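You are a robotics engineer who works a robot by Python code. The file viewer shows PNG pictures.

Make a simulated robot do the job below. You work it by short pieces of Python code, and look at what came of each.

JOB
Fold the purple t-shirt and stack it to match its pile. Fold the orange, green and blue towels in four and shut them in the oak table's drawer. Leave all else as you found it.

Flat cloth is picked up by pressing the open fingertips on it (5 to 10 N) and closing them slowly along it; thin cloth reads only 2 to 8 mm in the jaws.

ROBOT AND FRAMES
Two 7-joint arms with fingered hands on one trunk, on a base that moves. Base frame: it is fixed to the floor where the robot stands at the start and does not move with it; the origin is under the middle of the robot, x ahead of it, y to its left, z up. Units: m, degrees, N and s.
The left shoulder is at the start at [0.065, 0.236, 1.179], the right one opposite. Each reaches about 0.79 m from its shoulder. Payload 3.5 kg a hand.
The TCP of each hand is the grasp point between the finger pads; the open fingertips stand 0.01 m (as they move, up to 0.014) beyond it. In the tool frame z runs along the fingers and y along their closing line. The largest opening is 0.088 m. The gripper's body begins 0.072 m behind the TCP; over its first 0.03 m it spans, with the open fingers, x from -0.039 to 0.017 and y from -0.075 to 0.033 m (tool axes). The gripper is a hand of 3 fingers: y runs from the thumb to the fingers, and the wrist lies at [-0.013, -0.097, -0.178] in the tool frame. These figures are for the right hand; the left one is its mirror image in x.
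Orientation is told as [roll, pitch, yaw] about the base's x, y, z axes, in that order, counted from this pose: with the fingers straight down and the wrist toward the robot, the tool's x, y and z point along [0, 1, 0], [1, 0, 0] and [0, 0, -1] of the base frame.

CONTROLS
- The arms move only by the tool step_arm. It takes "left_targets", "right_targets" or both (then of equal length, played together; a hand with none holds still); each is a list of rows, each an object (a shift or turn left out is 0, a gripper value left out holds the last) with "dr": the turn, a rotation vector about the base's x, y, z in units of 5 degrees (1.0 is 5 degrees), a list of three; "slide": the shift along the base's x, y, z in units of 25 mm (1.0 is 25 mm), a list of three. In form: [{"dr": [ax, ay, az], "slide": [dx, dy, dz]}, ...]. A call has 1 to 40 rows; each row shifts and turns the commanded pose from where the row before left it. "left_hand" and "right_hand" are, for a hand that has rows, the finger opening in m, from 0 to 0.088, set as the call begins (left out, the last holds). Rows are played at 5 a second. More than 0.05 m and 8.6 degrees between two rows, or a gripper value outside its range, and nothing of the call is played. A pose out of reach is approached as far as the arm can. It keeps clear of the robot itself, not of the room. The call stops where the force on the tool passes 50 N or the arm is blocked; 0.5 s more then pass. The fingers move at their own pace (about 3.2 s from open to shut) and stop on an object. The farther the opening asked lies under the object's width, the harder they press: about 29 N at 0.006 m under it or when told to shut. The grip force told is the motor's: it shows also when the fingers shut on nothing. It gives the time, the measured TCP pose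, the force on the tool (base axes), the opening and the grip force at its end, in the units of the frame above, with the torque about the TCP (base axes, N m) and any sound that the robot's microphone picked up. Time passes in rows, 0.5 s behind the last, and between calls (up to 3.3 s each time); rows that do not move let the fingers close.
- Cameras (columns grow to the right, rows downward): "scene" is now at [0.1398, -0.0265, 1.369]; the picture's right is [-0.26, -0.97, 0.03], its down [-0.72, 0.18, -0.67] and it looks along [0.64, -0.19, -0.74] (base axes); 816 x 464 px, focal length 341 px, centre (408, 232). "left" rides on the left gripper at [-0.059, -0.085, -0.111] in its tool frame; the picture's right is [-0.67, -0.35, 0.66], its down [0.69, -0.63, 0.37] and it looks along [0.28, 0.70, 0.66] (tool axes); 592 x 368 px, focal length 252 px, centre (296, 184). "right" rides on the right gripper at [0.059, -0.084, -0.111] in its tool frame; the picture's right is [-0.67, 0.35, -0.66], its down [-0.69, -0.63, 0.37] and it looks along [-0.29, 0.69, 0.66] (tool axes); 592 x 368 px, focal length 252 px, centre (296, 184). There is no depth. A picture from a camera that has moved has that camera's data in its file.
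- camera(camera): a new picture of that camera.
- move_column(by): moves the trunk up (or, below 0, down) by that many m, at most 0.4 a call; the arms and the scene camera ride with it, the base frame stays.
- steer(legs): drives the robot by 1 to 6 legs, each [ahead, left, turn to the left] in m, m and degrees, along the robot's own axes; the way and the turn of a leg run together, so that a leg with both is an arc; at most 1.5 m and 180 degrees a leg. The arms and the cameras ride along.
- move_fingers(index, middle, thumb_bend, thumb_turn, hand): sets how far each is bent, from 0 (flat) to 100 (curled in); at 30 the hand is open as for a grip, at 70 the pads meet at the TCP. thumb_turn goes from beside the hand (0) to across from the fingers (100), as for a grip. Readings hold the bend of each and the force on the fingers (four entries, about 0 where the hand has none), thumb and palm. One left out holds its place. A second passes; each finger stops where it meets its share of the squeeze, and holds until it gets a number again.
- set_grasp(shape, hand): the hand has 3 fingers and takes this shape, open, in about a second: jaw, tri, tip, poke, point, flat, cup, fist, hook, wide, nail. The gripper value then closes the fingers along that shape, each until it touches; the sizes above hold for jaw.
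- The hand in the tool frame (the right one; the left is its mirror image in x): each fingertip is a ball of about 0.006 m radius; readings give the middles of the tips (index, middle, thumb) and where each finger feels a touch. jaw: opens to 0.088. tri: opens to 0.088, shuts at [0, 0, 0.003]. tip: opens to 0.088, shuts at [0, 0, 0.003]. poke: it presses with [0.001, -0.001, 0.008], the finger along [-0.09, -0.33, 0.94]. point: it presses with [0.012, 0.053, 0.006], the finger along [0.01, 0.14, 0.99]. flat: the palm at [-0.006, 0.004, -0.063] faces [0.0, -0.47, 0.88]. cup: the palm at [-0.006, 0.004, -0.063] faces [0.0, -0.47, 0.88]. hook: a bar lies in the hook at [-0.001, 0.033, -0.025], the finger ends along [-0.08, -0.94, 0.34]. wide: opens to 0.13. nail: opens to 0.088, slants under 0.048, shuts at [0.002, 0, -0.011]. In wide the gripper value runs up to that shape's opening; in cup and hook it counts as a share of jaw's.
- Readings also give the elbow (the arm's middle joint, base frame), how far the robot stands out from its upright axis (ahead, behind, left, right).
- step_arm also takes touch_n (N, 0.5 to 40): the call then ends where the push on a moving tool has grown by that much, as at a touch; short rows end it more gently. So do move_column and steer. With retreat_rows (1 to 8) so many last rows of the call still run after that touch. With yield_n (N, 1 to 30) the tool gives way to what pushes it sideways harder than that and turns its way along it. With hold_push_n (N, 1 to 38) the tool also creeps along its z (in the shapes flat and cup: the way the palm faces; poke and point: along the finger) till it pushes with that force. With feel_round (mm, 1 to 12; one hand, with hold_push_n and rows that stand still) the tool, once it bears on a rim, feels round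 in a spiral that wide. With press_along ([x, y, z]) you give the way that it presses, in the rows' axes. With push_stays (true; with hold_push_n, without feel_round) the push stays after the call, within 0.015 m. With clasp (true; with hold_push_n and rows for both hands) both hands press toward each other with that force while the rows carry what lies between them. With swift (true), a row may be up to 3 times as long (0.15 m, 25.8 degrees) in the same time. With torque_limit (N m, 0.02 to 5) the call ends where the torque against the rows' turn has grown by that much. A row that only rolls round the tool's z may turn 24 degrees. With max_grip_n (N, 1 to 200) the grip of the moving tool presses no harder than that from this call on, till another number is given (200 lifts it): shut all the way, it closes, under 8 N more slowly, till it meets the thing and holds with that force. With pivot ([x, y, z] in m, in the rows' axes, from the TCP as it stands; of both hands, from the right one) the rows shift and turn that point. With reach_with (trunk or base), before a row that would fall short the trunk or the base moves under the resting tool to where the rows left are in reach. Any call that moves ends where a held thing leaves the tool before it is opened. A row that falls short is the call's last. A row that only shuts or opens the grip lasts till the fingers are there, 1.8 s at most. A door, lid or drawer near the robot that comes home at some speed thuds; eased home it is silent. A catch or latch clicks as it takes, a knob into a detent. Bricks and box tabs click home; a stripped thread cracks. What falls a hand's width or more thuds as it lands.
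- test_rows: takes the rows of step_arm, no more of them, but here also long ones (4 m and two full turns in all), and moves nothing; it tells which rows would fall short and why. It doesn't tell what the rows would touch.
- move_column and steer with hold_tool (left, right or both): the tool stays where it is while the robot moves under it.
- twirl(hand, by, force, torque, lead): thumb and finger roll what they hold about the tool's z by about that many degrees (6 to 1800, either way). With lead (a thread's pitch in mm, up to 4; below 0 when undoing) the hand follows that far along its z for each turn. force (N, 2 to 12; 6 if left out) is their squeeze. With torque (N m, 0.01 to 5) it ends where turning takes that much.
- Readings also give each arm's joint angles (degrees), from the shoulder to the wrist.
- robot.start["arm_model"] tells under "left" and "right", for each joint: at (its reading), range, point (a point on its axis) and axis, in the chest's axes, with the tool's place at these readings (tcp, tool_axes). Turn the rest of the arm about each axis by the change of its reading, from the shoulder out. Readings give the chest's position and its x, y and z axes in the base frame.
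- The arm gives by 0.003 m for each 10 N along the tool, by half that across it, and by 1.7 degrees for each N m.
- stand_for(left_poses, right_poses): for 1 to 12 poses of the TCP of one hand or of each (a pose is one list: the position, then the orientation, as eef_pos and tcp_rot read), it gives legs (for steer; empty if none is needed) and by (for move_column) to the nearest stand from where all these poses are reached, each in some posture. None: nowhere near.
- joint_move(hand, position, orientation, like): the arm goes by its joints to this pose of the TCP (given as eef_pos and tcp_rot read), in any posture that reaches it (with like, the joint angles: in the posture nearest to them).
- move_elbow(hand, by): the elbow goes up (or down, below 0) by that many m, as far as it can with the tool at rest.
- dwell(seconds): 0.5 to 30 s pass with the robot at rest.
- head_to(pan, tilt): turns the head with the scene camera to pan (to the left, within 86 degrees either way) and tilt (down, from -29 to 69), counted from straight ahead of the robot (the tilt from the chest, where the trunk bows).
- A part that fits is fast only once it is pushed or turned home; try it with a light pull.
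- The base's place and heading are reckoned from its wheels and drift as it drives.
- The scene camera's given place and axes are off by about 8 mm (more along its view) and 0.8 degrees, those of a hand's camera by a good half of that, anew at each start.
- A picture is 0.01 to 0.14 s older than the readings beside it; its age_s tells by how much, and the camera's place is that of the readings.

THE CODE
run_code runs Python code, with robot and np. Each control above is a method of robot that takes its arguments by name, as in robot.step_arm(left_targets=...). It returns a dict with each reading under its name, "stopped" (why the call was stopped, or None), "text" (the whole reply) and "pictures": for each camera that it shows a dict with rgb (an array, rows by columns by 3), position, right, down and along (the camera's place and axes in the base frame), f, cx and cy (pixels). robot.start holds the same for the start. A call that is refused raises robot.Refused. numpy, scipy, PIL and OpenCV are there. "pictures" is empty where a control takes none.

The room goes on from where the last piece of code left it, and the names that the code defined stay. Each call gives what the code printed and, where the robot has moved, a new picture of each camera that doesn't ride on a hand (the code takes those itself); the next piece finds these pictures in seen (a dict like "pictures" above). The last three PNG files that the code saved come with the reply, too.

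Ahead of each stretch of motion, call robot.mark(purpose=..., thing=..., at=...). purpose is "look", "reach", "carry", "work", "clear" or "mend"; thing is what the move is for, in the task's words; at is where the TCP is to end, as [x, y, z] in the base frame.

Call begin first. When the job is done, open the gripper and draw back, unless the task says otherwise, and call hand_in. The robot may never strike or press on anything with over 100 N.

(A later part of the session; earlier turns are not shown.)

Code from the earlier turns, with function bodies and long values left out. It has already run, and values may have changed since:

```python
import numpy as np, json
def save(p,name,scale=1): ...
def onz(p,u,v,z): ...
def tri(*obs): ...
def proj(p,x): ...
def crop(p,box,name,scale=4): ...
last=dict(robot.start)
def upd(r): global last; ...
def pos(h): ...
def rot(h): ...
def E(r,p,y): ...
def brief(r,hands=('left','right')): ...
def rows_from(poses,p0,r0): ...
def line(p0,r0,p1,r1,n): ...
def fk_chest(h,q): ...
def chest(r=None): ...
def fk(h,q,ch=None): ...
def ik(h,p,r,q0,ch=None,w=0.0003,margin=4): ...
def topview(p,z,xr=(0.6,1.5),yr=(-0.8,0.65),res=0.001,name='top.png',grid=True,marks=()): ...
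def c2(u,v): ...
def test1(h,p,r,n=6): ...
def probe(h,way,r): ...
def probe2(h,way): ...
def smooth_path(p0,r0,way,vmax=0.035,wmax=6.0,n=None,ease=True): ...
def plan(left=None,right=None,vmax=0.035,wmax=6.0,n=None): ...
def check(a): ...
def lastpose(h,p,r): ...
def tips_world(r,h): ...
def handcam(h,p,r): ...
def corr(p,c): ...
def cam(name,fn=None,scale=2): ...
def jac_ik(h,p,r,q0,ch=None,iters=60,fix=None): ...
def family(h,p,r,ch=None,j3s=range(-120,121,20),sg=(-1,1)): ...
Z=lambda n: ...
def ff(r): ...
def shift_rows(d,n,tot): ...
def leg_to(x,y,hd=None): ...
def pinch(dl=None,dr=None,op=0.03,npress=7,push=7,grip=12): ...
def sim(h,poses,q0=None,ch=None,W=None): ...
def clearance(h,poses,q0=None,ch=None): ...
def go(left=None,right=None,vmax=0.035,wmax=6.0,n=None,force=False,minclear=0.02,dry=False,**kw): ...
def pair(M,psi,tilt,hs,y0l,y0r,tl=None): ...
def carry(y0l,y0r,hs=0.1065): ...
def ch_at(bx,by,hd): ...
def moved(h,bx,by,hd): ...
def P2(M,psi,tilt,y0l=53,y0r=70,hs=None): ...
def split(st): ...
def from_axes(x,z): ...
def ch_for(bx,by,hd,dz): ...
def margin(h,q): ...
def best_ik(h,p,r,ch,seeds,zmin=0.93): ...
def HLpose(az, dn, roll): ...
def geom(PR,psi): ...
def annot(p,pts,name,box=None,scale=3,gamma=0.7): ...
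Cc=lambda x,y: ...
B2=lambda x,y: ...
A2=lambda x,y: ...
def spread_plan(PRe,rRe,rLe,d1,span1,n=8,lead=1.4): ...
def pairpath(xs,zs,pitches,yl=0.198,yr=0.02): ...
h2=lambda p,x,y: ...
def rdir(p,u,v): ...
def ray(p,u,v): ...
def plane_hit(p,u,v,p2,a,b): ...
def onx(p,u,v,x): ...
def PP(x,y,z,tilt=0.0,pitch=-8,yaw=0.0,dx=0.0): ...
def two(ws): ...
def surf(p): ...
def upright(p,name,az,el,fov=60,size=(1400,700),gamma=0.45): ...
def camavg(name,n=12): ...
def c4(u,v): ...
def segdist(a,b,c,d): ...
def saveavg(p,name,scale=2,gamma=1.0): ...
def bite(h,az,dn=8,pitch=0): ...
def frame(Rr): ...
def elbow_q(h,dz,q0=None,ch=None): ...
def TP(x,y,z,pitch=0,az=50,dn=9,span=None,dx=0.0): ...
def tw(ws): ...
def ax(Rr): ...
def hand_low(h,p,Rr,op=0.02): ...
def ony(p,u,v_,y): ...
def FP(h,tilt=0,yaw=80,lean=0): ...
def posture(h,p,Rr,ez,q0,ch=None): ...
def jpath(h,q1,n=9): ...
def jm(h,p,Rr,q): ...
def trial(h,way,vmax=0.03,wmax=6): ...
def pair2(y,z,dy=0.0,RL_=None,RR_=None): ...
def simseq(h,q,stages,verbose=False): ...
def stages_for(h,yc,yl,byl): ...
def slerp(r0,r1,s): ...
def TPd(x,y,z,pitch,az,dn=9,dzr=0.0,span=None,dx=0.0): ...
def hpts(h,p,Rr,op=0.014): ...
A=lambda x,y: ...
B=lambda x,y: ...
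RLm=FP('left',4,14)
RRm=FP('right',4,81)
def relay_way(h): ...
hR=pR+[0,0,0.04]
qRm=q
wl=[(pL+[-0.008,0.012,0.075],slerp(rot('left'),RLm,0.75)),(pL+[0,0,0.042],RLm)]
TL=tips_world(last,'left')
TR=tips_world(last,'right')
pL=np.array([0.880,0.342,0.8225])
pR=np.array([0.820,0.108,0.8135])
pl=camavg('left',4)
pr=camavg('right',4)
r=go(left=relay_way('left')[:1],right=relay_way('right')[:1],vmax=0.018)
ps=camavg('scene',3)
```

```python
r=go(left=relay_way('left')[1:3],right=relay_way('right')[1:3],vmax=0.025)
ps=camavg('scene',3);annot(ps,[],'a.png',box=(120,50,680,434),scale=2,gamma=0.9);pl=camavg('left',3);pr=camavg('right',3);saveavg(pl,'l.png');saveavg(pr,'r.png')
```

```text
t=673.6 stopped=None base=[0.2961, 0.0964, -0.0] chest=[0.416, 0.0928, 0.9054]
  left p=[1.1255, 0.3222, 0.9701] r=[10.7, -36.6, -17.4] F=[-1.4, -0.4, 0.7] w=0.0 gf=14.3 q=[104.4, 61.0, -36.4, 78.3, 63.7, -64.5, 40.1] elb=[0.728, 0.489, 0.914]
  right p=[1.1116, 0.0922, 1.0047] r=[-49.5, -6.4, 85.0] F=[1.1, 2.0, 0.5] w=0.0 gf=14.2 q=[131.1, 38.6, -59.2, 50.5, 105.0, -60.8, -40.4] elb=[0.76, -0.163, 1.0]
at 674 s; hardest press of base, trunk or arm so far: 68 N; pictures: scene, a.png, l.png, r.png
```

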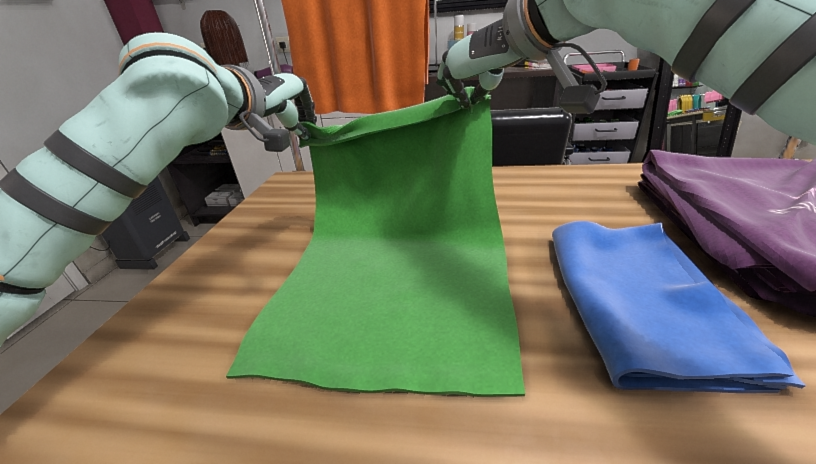

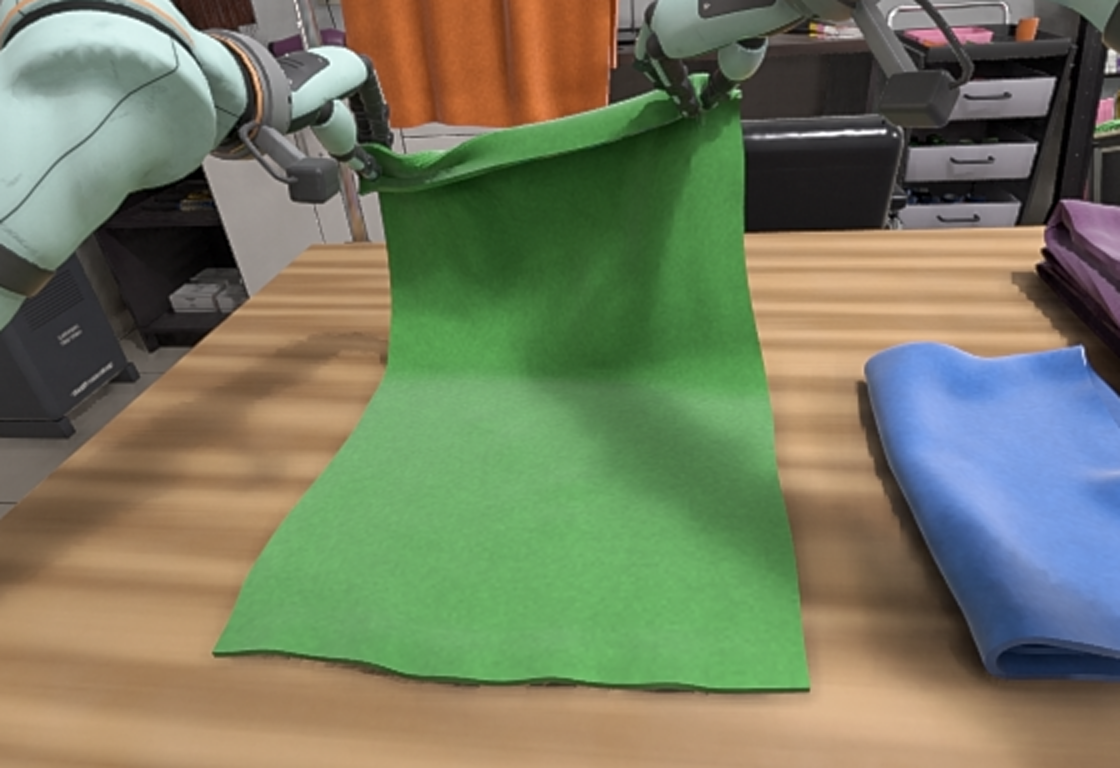

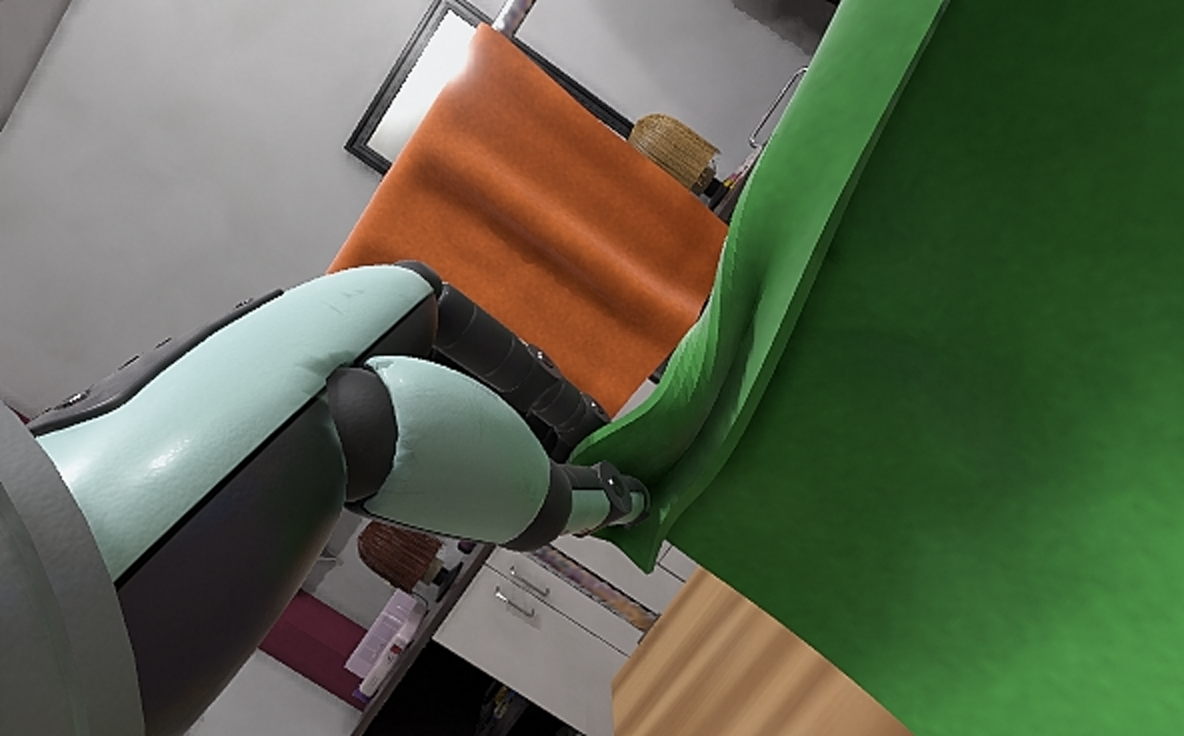

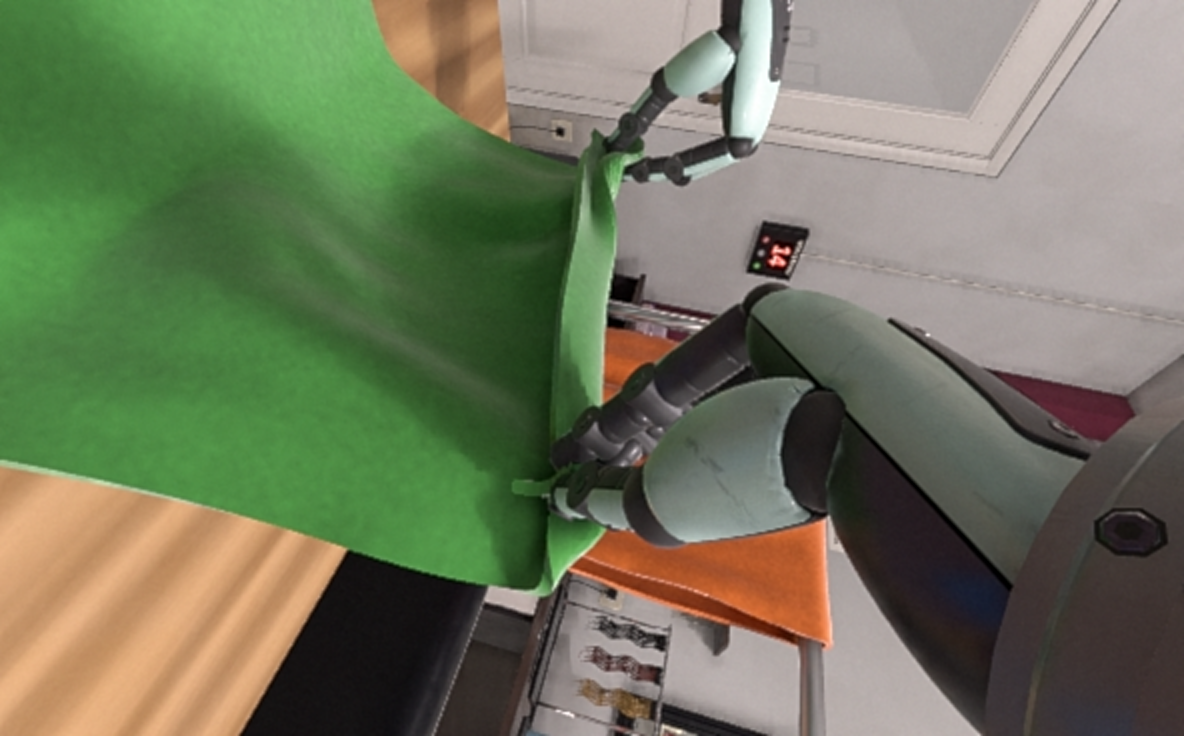

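```python
wl=[(np.array(p),FP('left',t,14)) for p,t in zip([(1.085,0.324,0.94),(1.01,0.324,0.893),(0.925,0.324,0.848)],[30,18,6])]
wr=[(np.array(p),FP('right',t,82)) for p,t in zip([(1.055,0.092,0.968),(0.97,0.092,0.915),(0.882,0.092,0.852)],[38,24,8])]
r=go(left=wl,right=wr,vmax=0.02)
ps=camavg('scene',4);annot(ps,[],'a.png',box=(120,150,640,434),scale=3,gamma=0.9);pl=camavg('left',3);pr=camavg('right',3);saveavg(pl,'l.png');saveavg(pr,'r.png')
```

```text
t=678.1 stopped=None base=[0.2961, 0.0964, -0.0] chest=[0.4156, 0.0927, 0.9048]
  left p=[0.9248, 0.3241, 0.8481] r=[1.4, -5.8, -14.1] F=[0.2, -1.3, 0.7] w=0.0 gf=14.4 q=[94.7, 84.6, -40.3, 116.0, 100.3, -90.0, 69.4] elb=[0.641, 0.575, 0.931]
  right p=[0.8808, 0.0918, 0.8526] r=[-8.1, -1.1, 81.9] F=[1.9, 1.7, 1.4] w=0.0 gf=13.7 q=[124.8, 58.6, -70.0, 101.3, 124.2, -70.0, 7.3] elb=[0.737, -0.267, 0.983]
at 678 s; hardest press of base, trunk or arm so far: 68 N; pictures: scene, a.png, l.png, r.png
```

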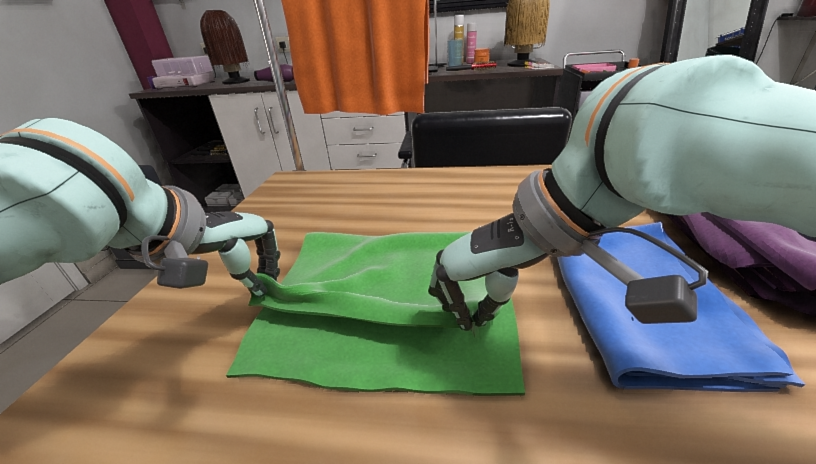

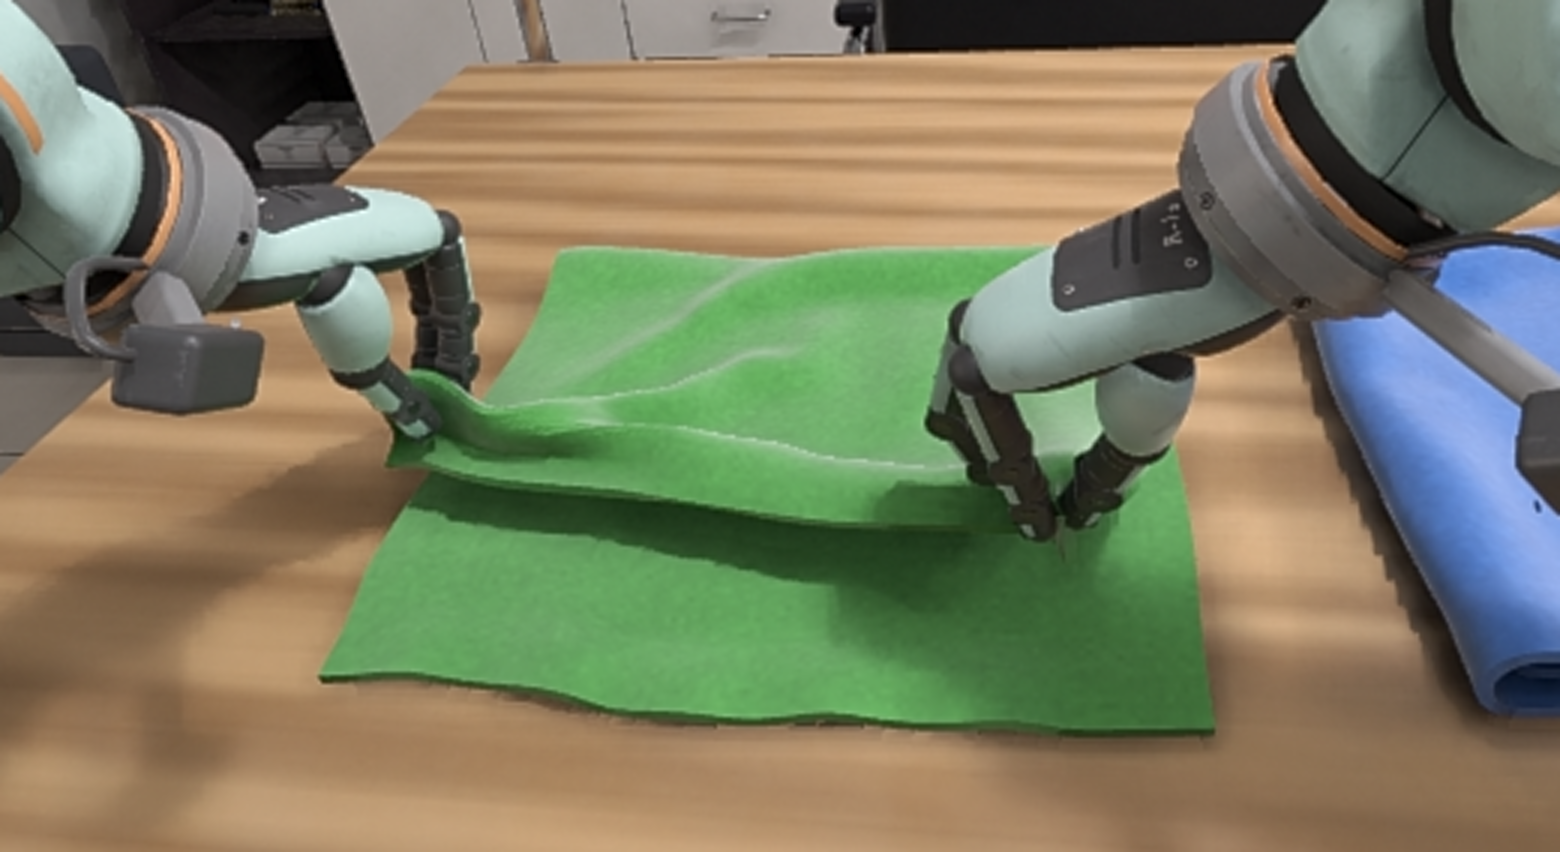

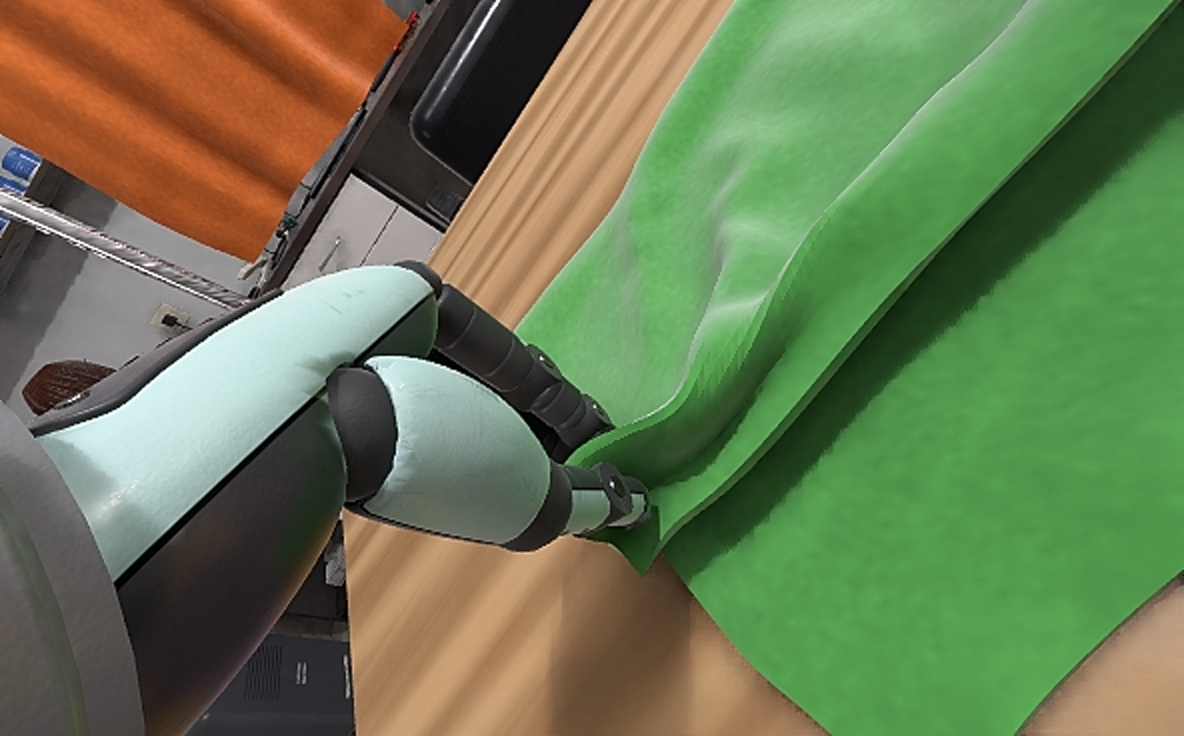

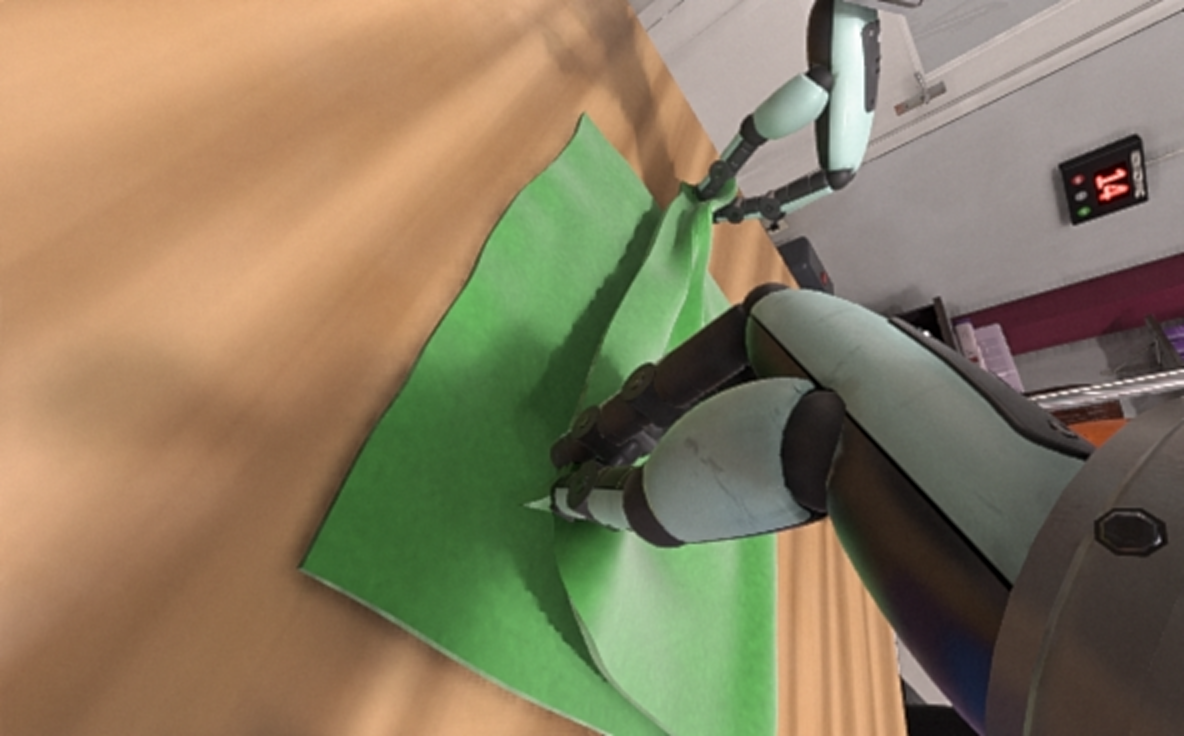

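```python
RLm=FP('left',4,12);RRm=FP('right',4,84)
r=go(left=[(np.array([0.892,0.323,0.824]),RLm)],right=[(np.array([0.849,0.091,0.823]),RRm)],vmax=0.012)
ps=camavg('scene',3);annot(ps,[],'a.png',box=(120,150,640,434),scale=2,gamma=0.9)
robot.mark(purpose='clear',thing='green towel',at=[0.87,0.325,0.87])
r=upd(robot.step_arm(left_targets=shift_rows(np.array([-0.022,0.003,0]),8,9),right_targets=shift_rows(np.array([0,-0.017,0]),7,9),left_hand=0.045,right_hand=0.036));brief(r)
ps=camavg('scene',4);annot(ps,[],'b.png',box=(120,150,640,434),scale=3,gamma=0.9);pl=camavg('left',3);saveavg(pl,'l.png')
```

```text
t=679.9 stopped=None base=[0.2961, 0.0964, -0.0] chest=[0.4156, 0.0928, 0.9048]
  left p=[0.892, 0.3224, 0.8236] r=[0.5, -4.1, -12.3] F=[0.1, 0.5, 1.6] w=0.0 gf=14.2 q=[91.3, 88.8, -40.6, 123.9, 99.4, -88.4, 75.8] elb=[0.622, 0.586, 0.934]
  right p=[0.8488, 0.0907, 0.8223] r=[-4.0, -0.3, 84.3] F=[2.5, 0.9, 0.8] w=0.0 gf=14.3 q=[121.6, 59.7, -70.3, 107.0, 124.6, -68.3, 8.2] elb=[0.736, -0.275, 0.969]
t=682.0 stopped=None base=[0.2961, 0.0964, -0.0] chest=[0.4155, 0.0928, 0.9048]
  left p=[0.8705, 0.3258, 0.8236] r=[0.5, -4.0, -12.3] F=[0.3, -1.2, 1.1] w=0.0448 gf=0.0 q=[89.9, 92.9, -39.3, 128.4, 100.6, -86.7, 77.1] elb=[0.604, 0.594, 0.943]
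  right p=[0.8491, 0.0742, 0.8224] r=[-4.0, -0.3, 84.3] F=[1.8, 1.0, -0.4] w=0.0366 gf=0.1 q=[120.4, 62.5, -69.5, 108.2, 126.0, -68.9, 6.6] elb=[0.729, -0.289, 0.967]
at 682 s; hardest press of base, trunk or arm so far: 68 N; pictures: scene, a.png, b.png, l.png
```

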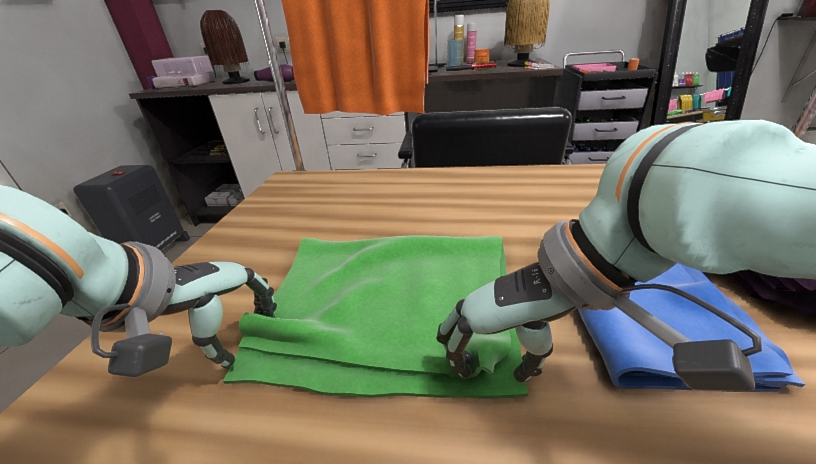

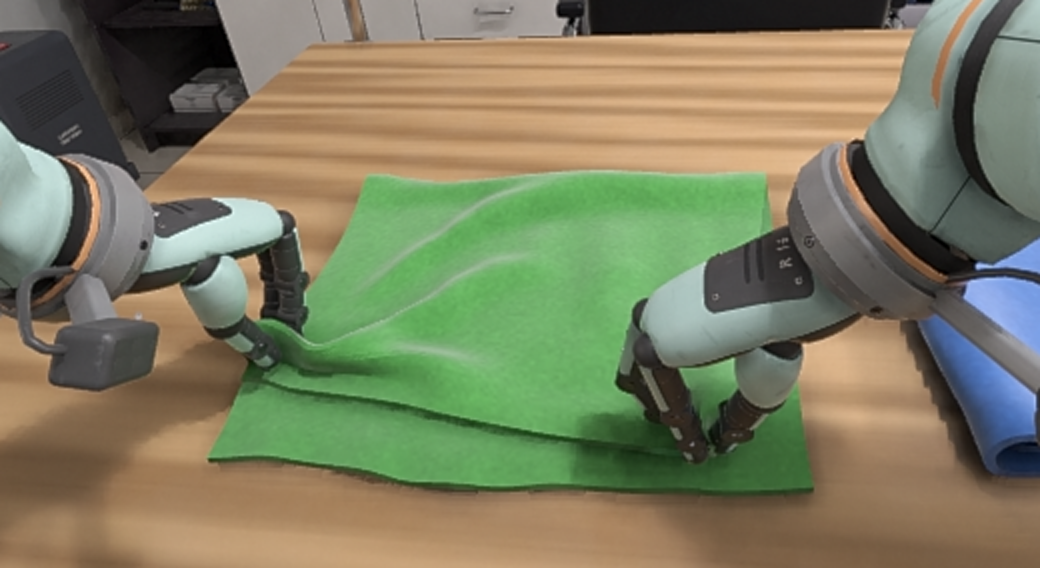

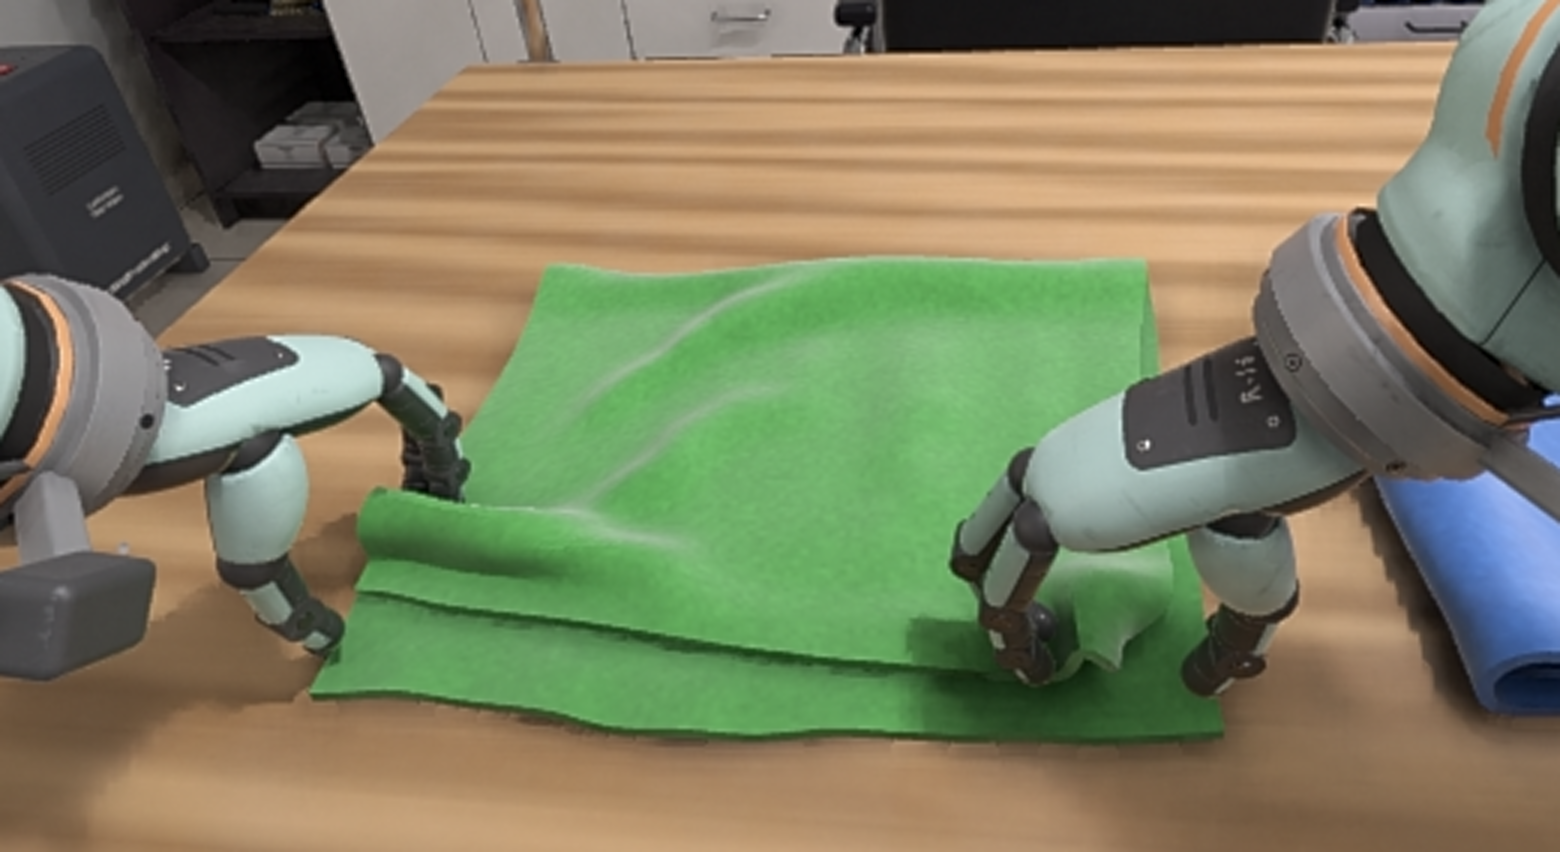

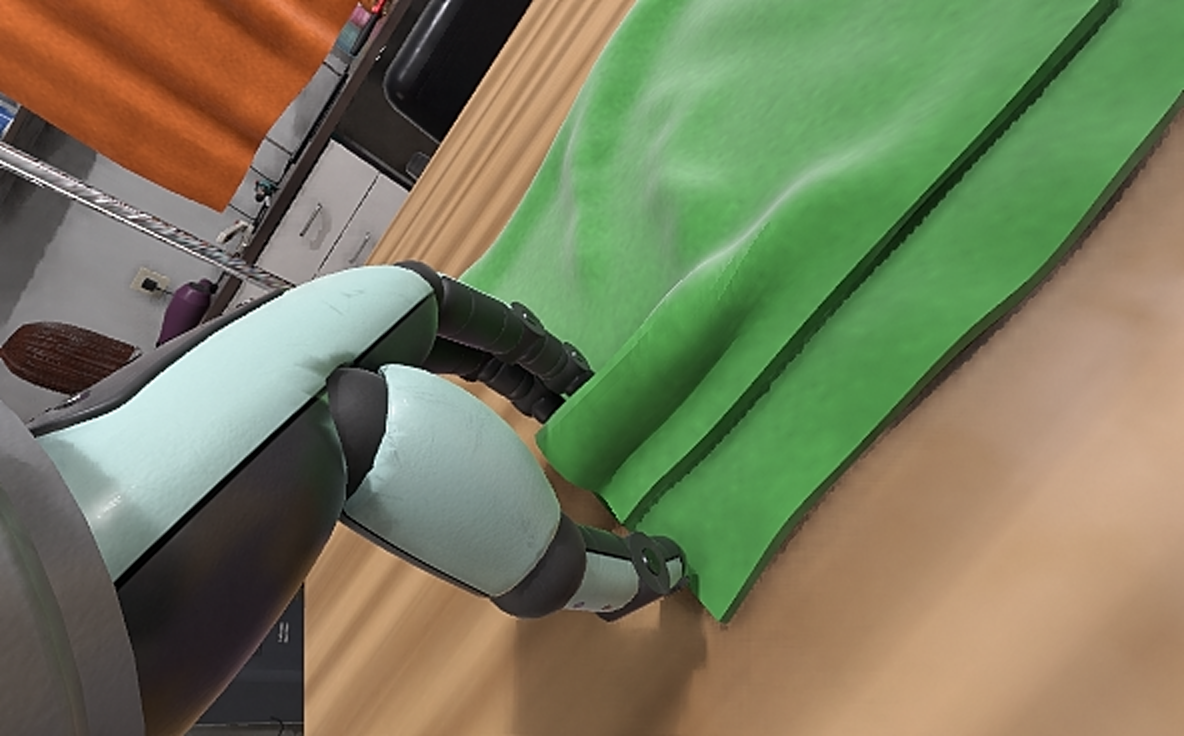

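```python
pr=camavg('right',4);annot(pr,[],'r.png',box=(180,150,420,368),scale=5,gamma=0.9)
annot(ps,[],'a.png',box=(420,300,570,410),scale=8,gamma=0.9)
print(tips_world(last,'left').round(3),tips_world(last,'right').round(3))
B=lambda x,y:(ps,120+x/3,150+y/3)
print('top hem',[onz(*B(*b),0.811).round(3) for b in [(358,592),(600,625),(800,660),(980,672)]])
print('bot hem',[onz(*B(*b),0.806).round(3) for b in [(311,694),(600,727),(800,733),(1222,735)]])
print('fold',[onz(*B(*b),0.818).round(3) for b in [(548,266),(680,273),(880,259),(1145,261)]])
```

```text
[[0.896 0.316 0.822]
 [0.9   0.328 0.822]
 [0.843 0.332 0.819]] [[0.846 0.098 0.818]
 [0.86  0.097 0.821]
 [0.846 0.049 0.821]]
top hem [array([0.864, 0.335, 0.811]), array([0.857, 0.242, 0.811]), array([0.848, 0.172, 0.811]), array([0.849, 0.115, 0.811])]
bot hem [array([0.827, 0.332, 0.806]), array([0.824, 0.231, 0.806]), array([0.827, 0.169, 0.806]), array([0.837, 0.044, 0.806])]
fold [array([1.066, 0.344, 0.818]), array([1.061, 0.272, 0.818]), array([1.076, 0.172, 0.818]), array([1.077, 0.042, 0.818])]
at 682 s; hardest press of base, trunk or arm so far: 68 N; pictures: r.png, a.png
```

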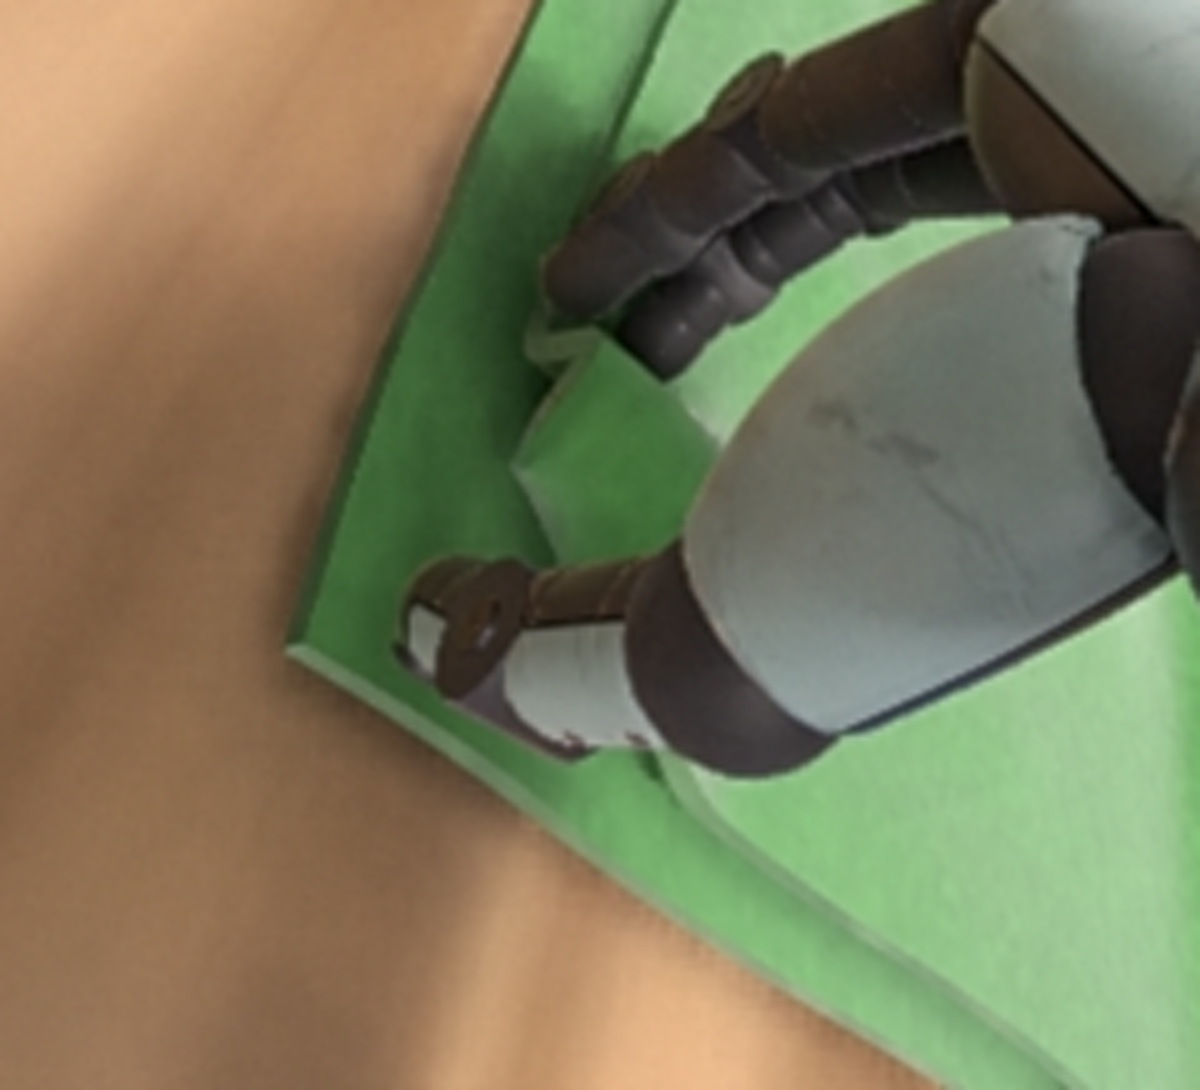

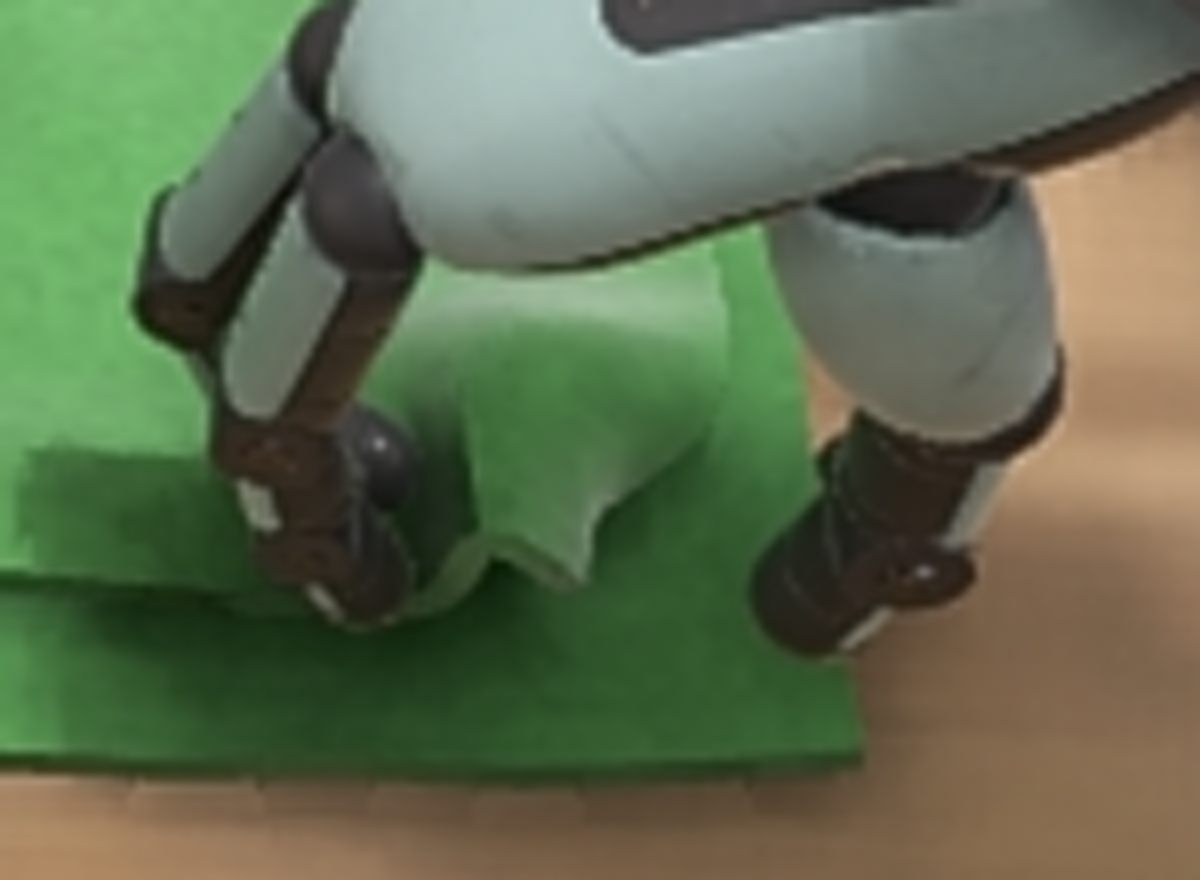

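```python
robot.mark(purpose='mend',thing='green towel',at=[0.89,0.323,0.862])
r=upd(robot.step_arm(left_targets=shift_rows(np.array([0.014,-0.002,0.002]),8,10),right_targets=shift_rows(np.array([0.002,0.004,0.0]),7,10),left_hand=0,right_hand=0,max_grip_n=12));brief(r);print(r['left_fingertips'],r['right_fingertips'])
r=go(left=[(np.array([0.890,0.324,0.862]),RLm)],right=[(np.array([0.850,0.064,0.85]),RRm)],vmax=0.012)
ps=camavg('scene',4);annot(ps,[],'b.png',box=(120,150,640,434),scale=3,gamma=0.9);pl=camavg('left',3);saveavg(pl,'l.png');pr=camavg('right',3);saveavg(pr,'r.png')
```

```text
t=684.4 stopped=None base=[0.2961, 0.0964, -0.0] chest=[0.4155, 0.0928, 0.9048]
  left p=[0.8839, 0.3245, 0.8253] r=[0.5, -4.0, -12.3] F=[-0.3, -2.8, 1.4] w=0.0 gf=12.2 q=[90.9, 90.4, -40.0, 125.4, 100.3, -87.9, 76.1] elb=[0.615, 0.59, 0.938]
  right p=[0.8508, 0.0783, 0.8225] r=[-4.0, -0.3, 84.3] F=[0.6, 0.6, 0.3] w=0.0 gf=12.5 q=[120.6, 61.6, -69.6, 107.5, 125.8, -68.9, 6.7] elb=[0.731, -0.285, 0.967]
[[-0.0043, 0.0028, 0.004], [0.0085, 0.0025, 0.0047], [0.0016, -0.0124, 0.0046]] [[0.0028, 0.0041, 0.0035], [-0.0091, 0.0048, 0.0041], [-0.0011, -0.0099, 0.0038]]
t=686.1 stopped=None base=[0.2961, 0.0964, -0.0] chest=[0.4162, 0.0927, 0.9031]
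  left p=[0.8895, 0.3229, 0.8625] r=[0.8, -3.8, -11.8] F=[-2.5, -4.7, -0.5] w=0.0 gf=12.0 q=[98.2, 88.5, -40.1, 121.3, 107.4, -95.5, 76.9] elb=[0.628, 0.581, 0.947]
  right p=[0.8503, 0.0647, 0.8509] r=[-3.9, -0.6, 83.9] F=[1.1, 5.8, 0.1] w=0.0 gf=11.9 q=[124.3, 64.6, -69.6, 106.8, 131.4, -71.3, 5.8] elb=[0.722, -0.294, 0.983]
at 686 s; hardest press of base, trunk or arm so far: 68 N; pictures: scene, b.png, l.png, r.png
```

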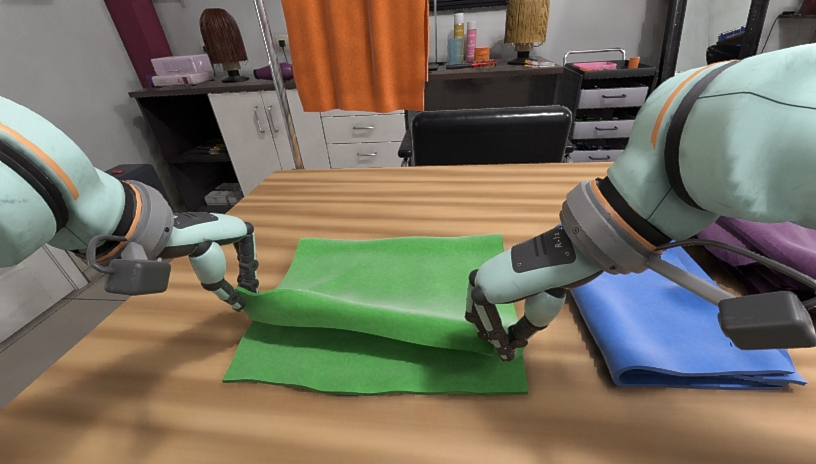

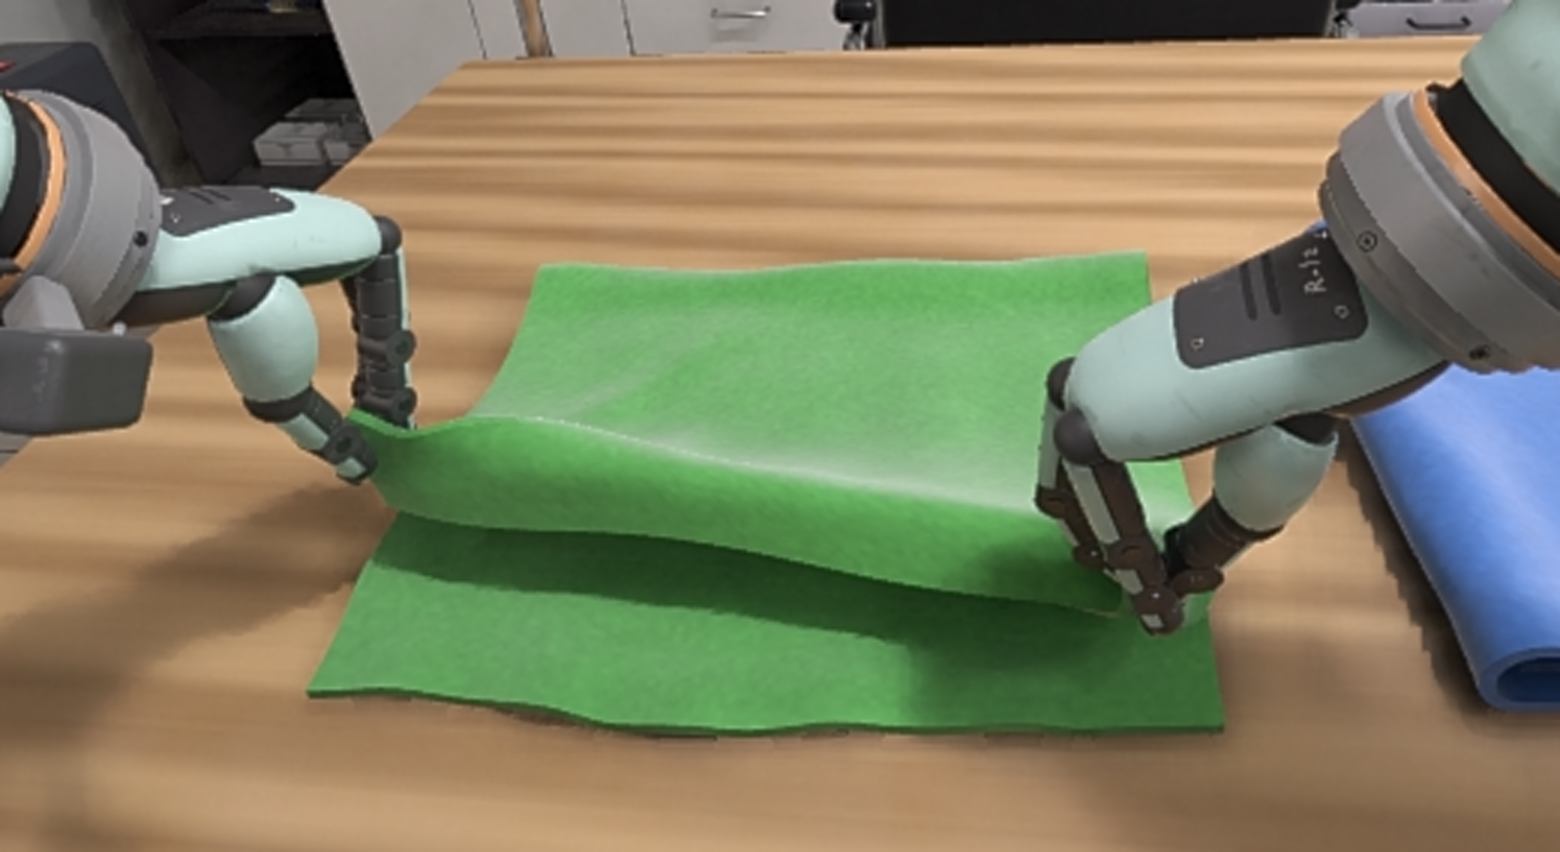

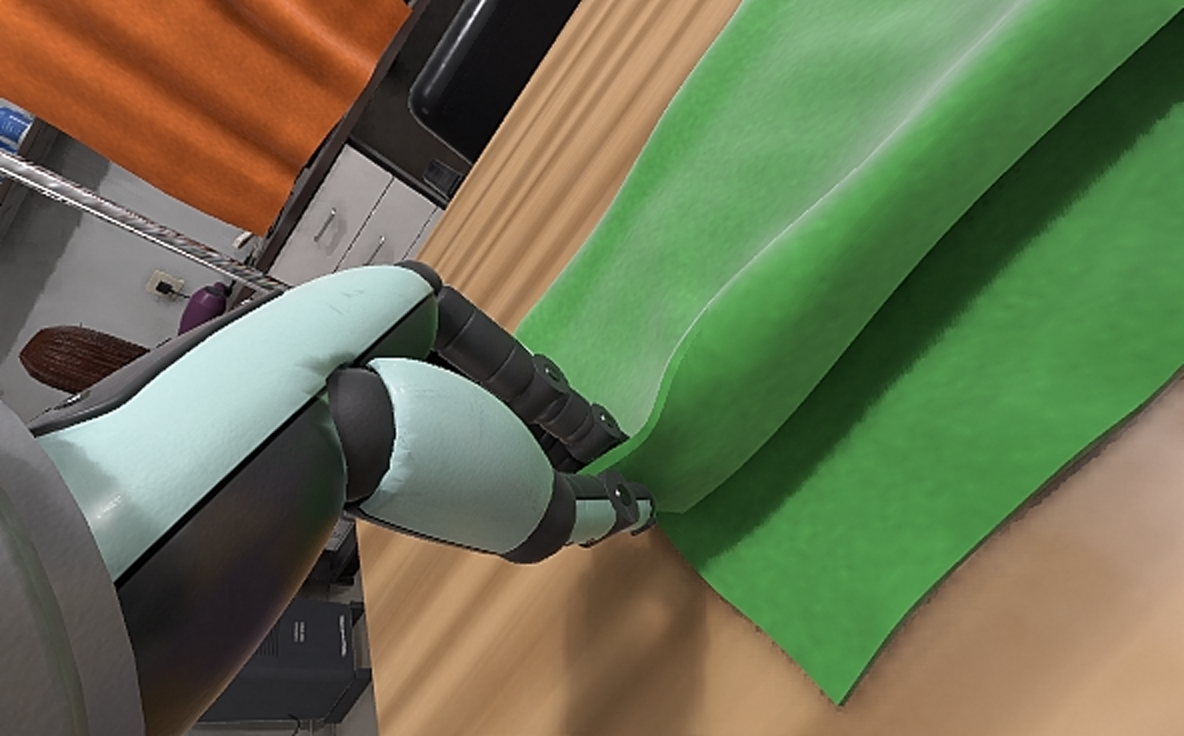

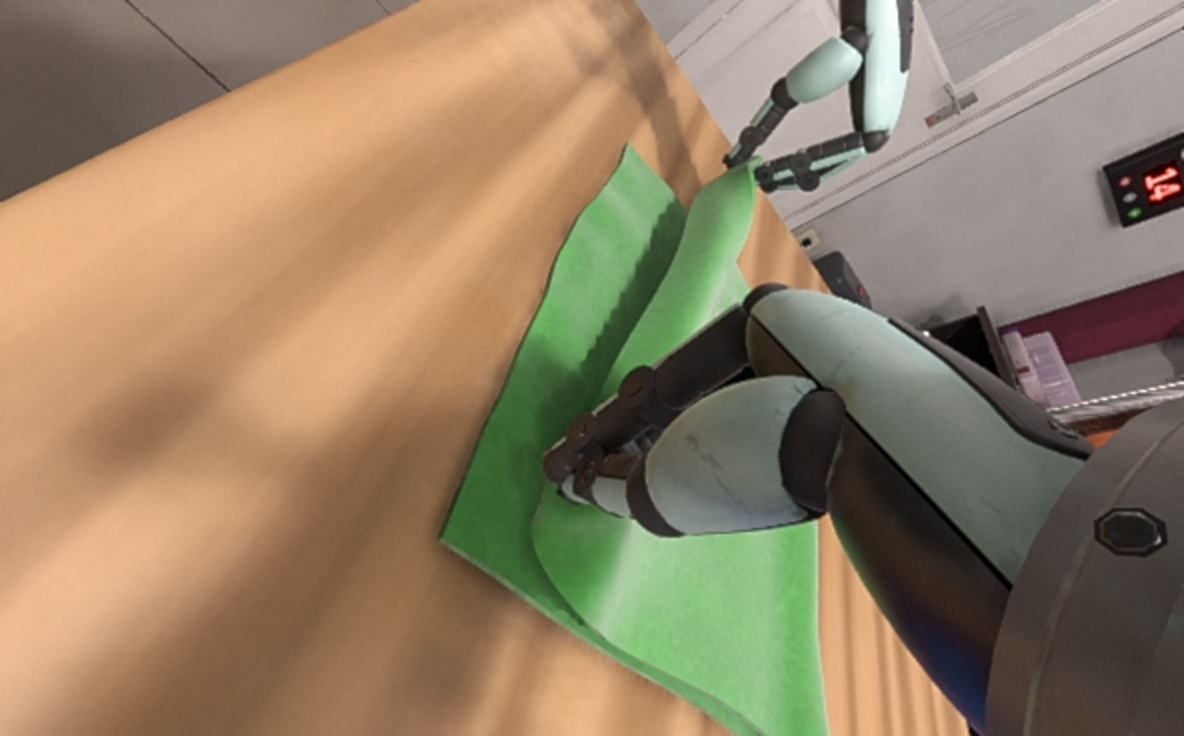

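```python
r=go(left=[(np.array([0.893,0.319,0.87]),FP('left',0,10))],right=[(np.array([0.849,0.066,0.852]),RRm)],vmax=0.008,n=2)
robot.mark(purpose='clear',thing='green towel',at=[0.87,0.32,0.88])
r=upd(robot.step_arm(left_targets=shift_rows(np.array([-0.022,0.003,0.004]),7,9),right_targets=shift_rows(np.array([-0.004,-0.012,0.008]),7,9),left_hand=0.05,right_hand=0.045));brief(r)
ps=camavg('scene',4);annot(ps,[],'b.png',box=(120,150,640,434),scale=3,gamma=0.9);pl=camavg('left',3);saveavg(pl,'l.png');pr=camavg('right',3);saveavg(pr,'r.png')
```

```text
t=687.0 stopped=None base=[0.2961, 0.0964, -0.0] chest=[0.4165, 0.0927, 0.9031]
  left p=[0.8936, 0.319, 0.87] r=[0.2, -0.3, -10.0] F=[-2.7, -3.4, -1.5] w=0.0 gf=12.3 q=[102.9, 85.4, -42.8, 117.3, 112.3, -101.8, 80.0] elb=[0.643, 0.571, 0.95]
  right p=[0.8495, 0.0653, 0.8515] r=[-3.9, -0.5, 83.9] F=[1.6, 2.6, 0.2] w=0.0 gf=11.8 q=[124.6, 64.5, -69.6, 106.9, 131.5, -71.4, 6.1] elb=[0.722, -0.293, 0.984]
t=689.4 stopped=None base=[0.2961, 0.0964, -0.0] chest=[0.4162, 0.0926, 0.9032]
  left p=[0.8722, 0.3224, 0.874] r=[0.3, -0.4, -10.0] F=[-1.2, -0.2, 0.8] w=0.0496 gf=0.0 q=[102.8, 89.0, -41.8, 121.4, 114.7, -101.5, 81.5] elb=[0.628, 0.579, 0.957]
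  right p=[0.8447, 0.0531, 0.8592] r=[-3.9, -0.4, 83.8] F=[0.4, 1.9, 0.0] w=0.0448 gf=0.0 q=[124.7, 66.8, -68.8, 108.2, 133.3, -72.6, 5.9] elb=[0.715, -0.303, 0.987]
at 689 s; hardest press of base, trunk or arm so far: 68 N; pictures: scene, b.png, l.png, r.png
```

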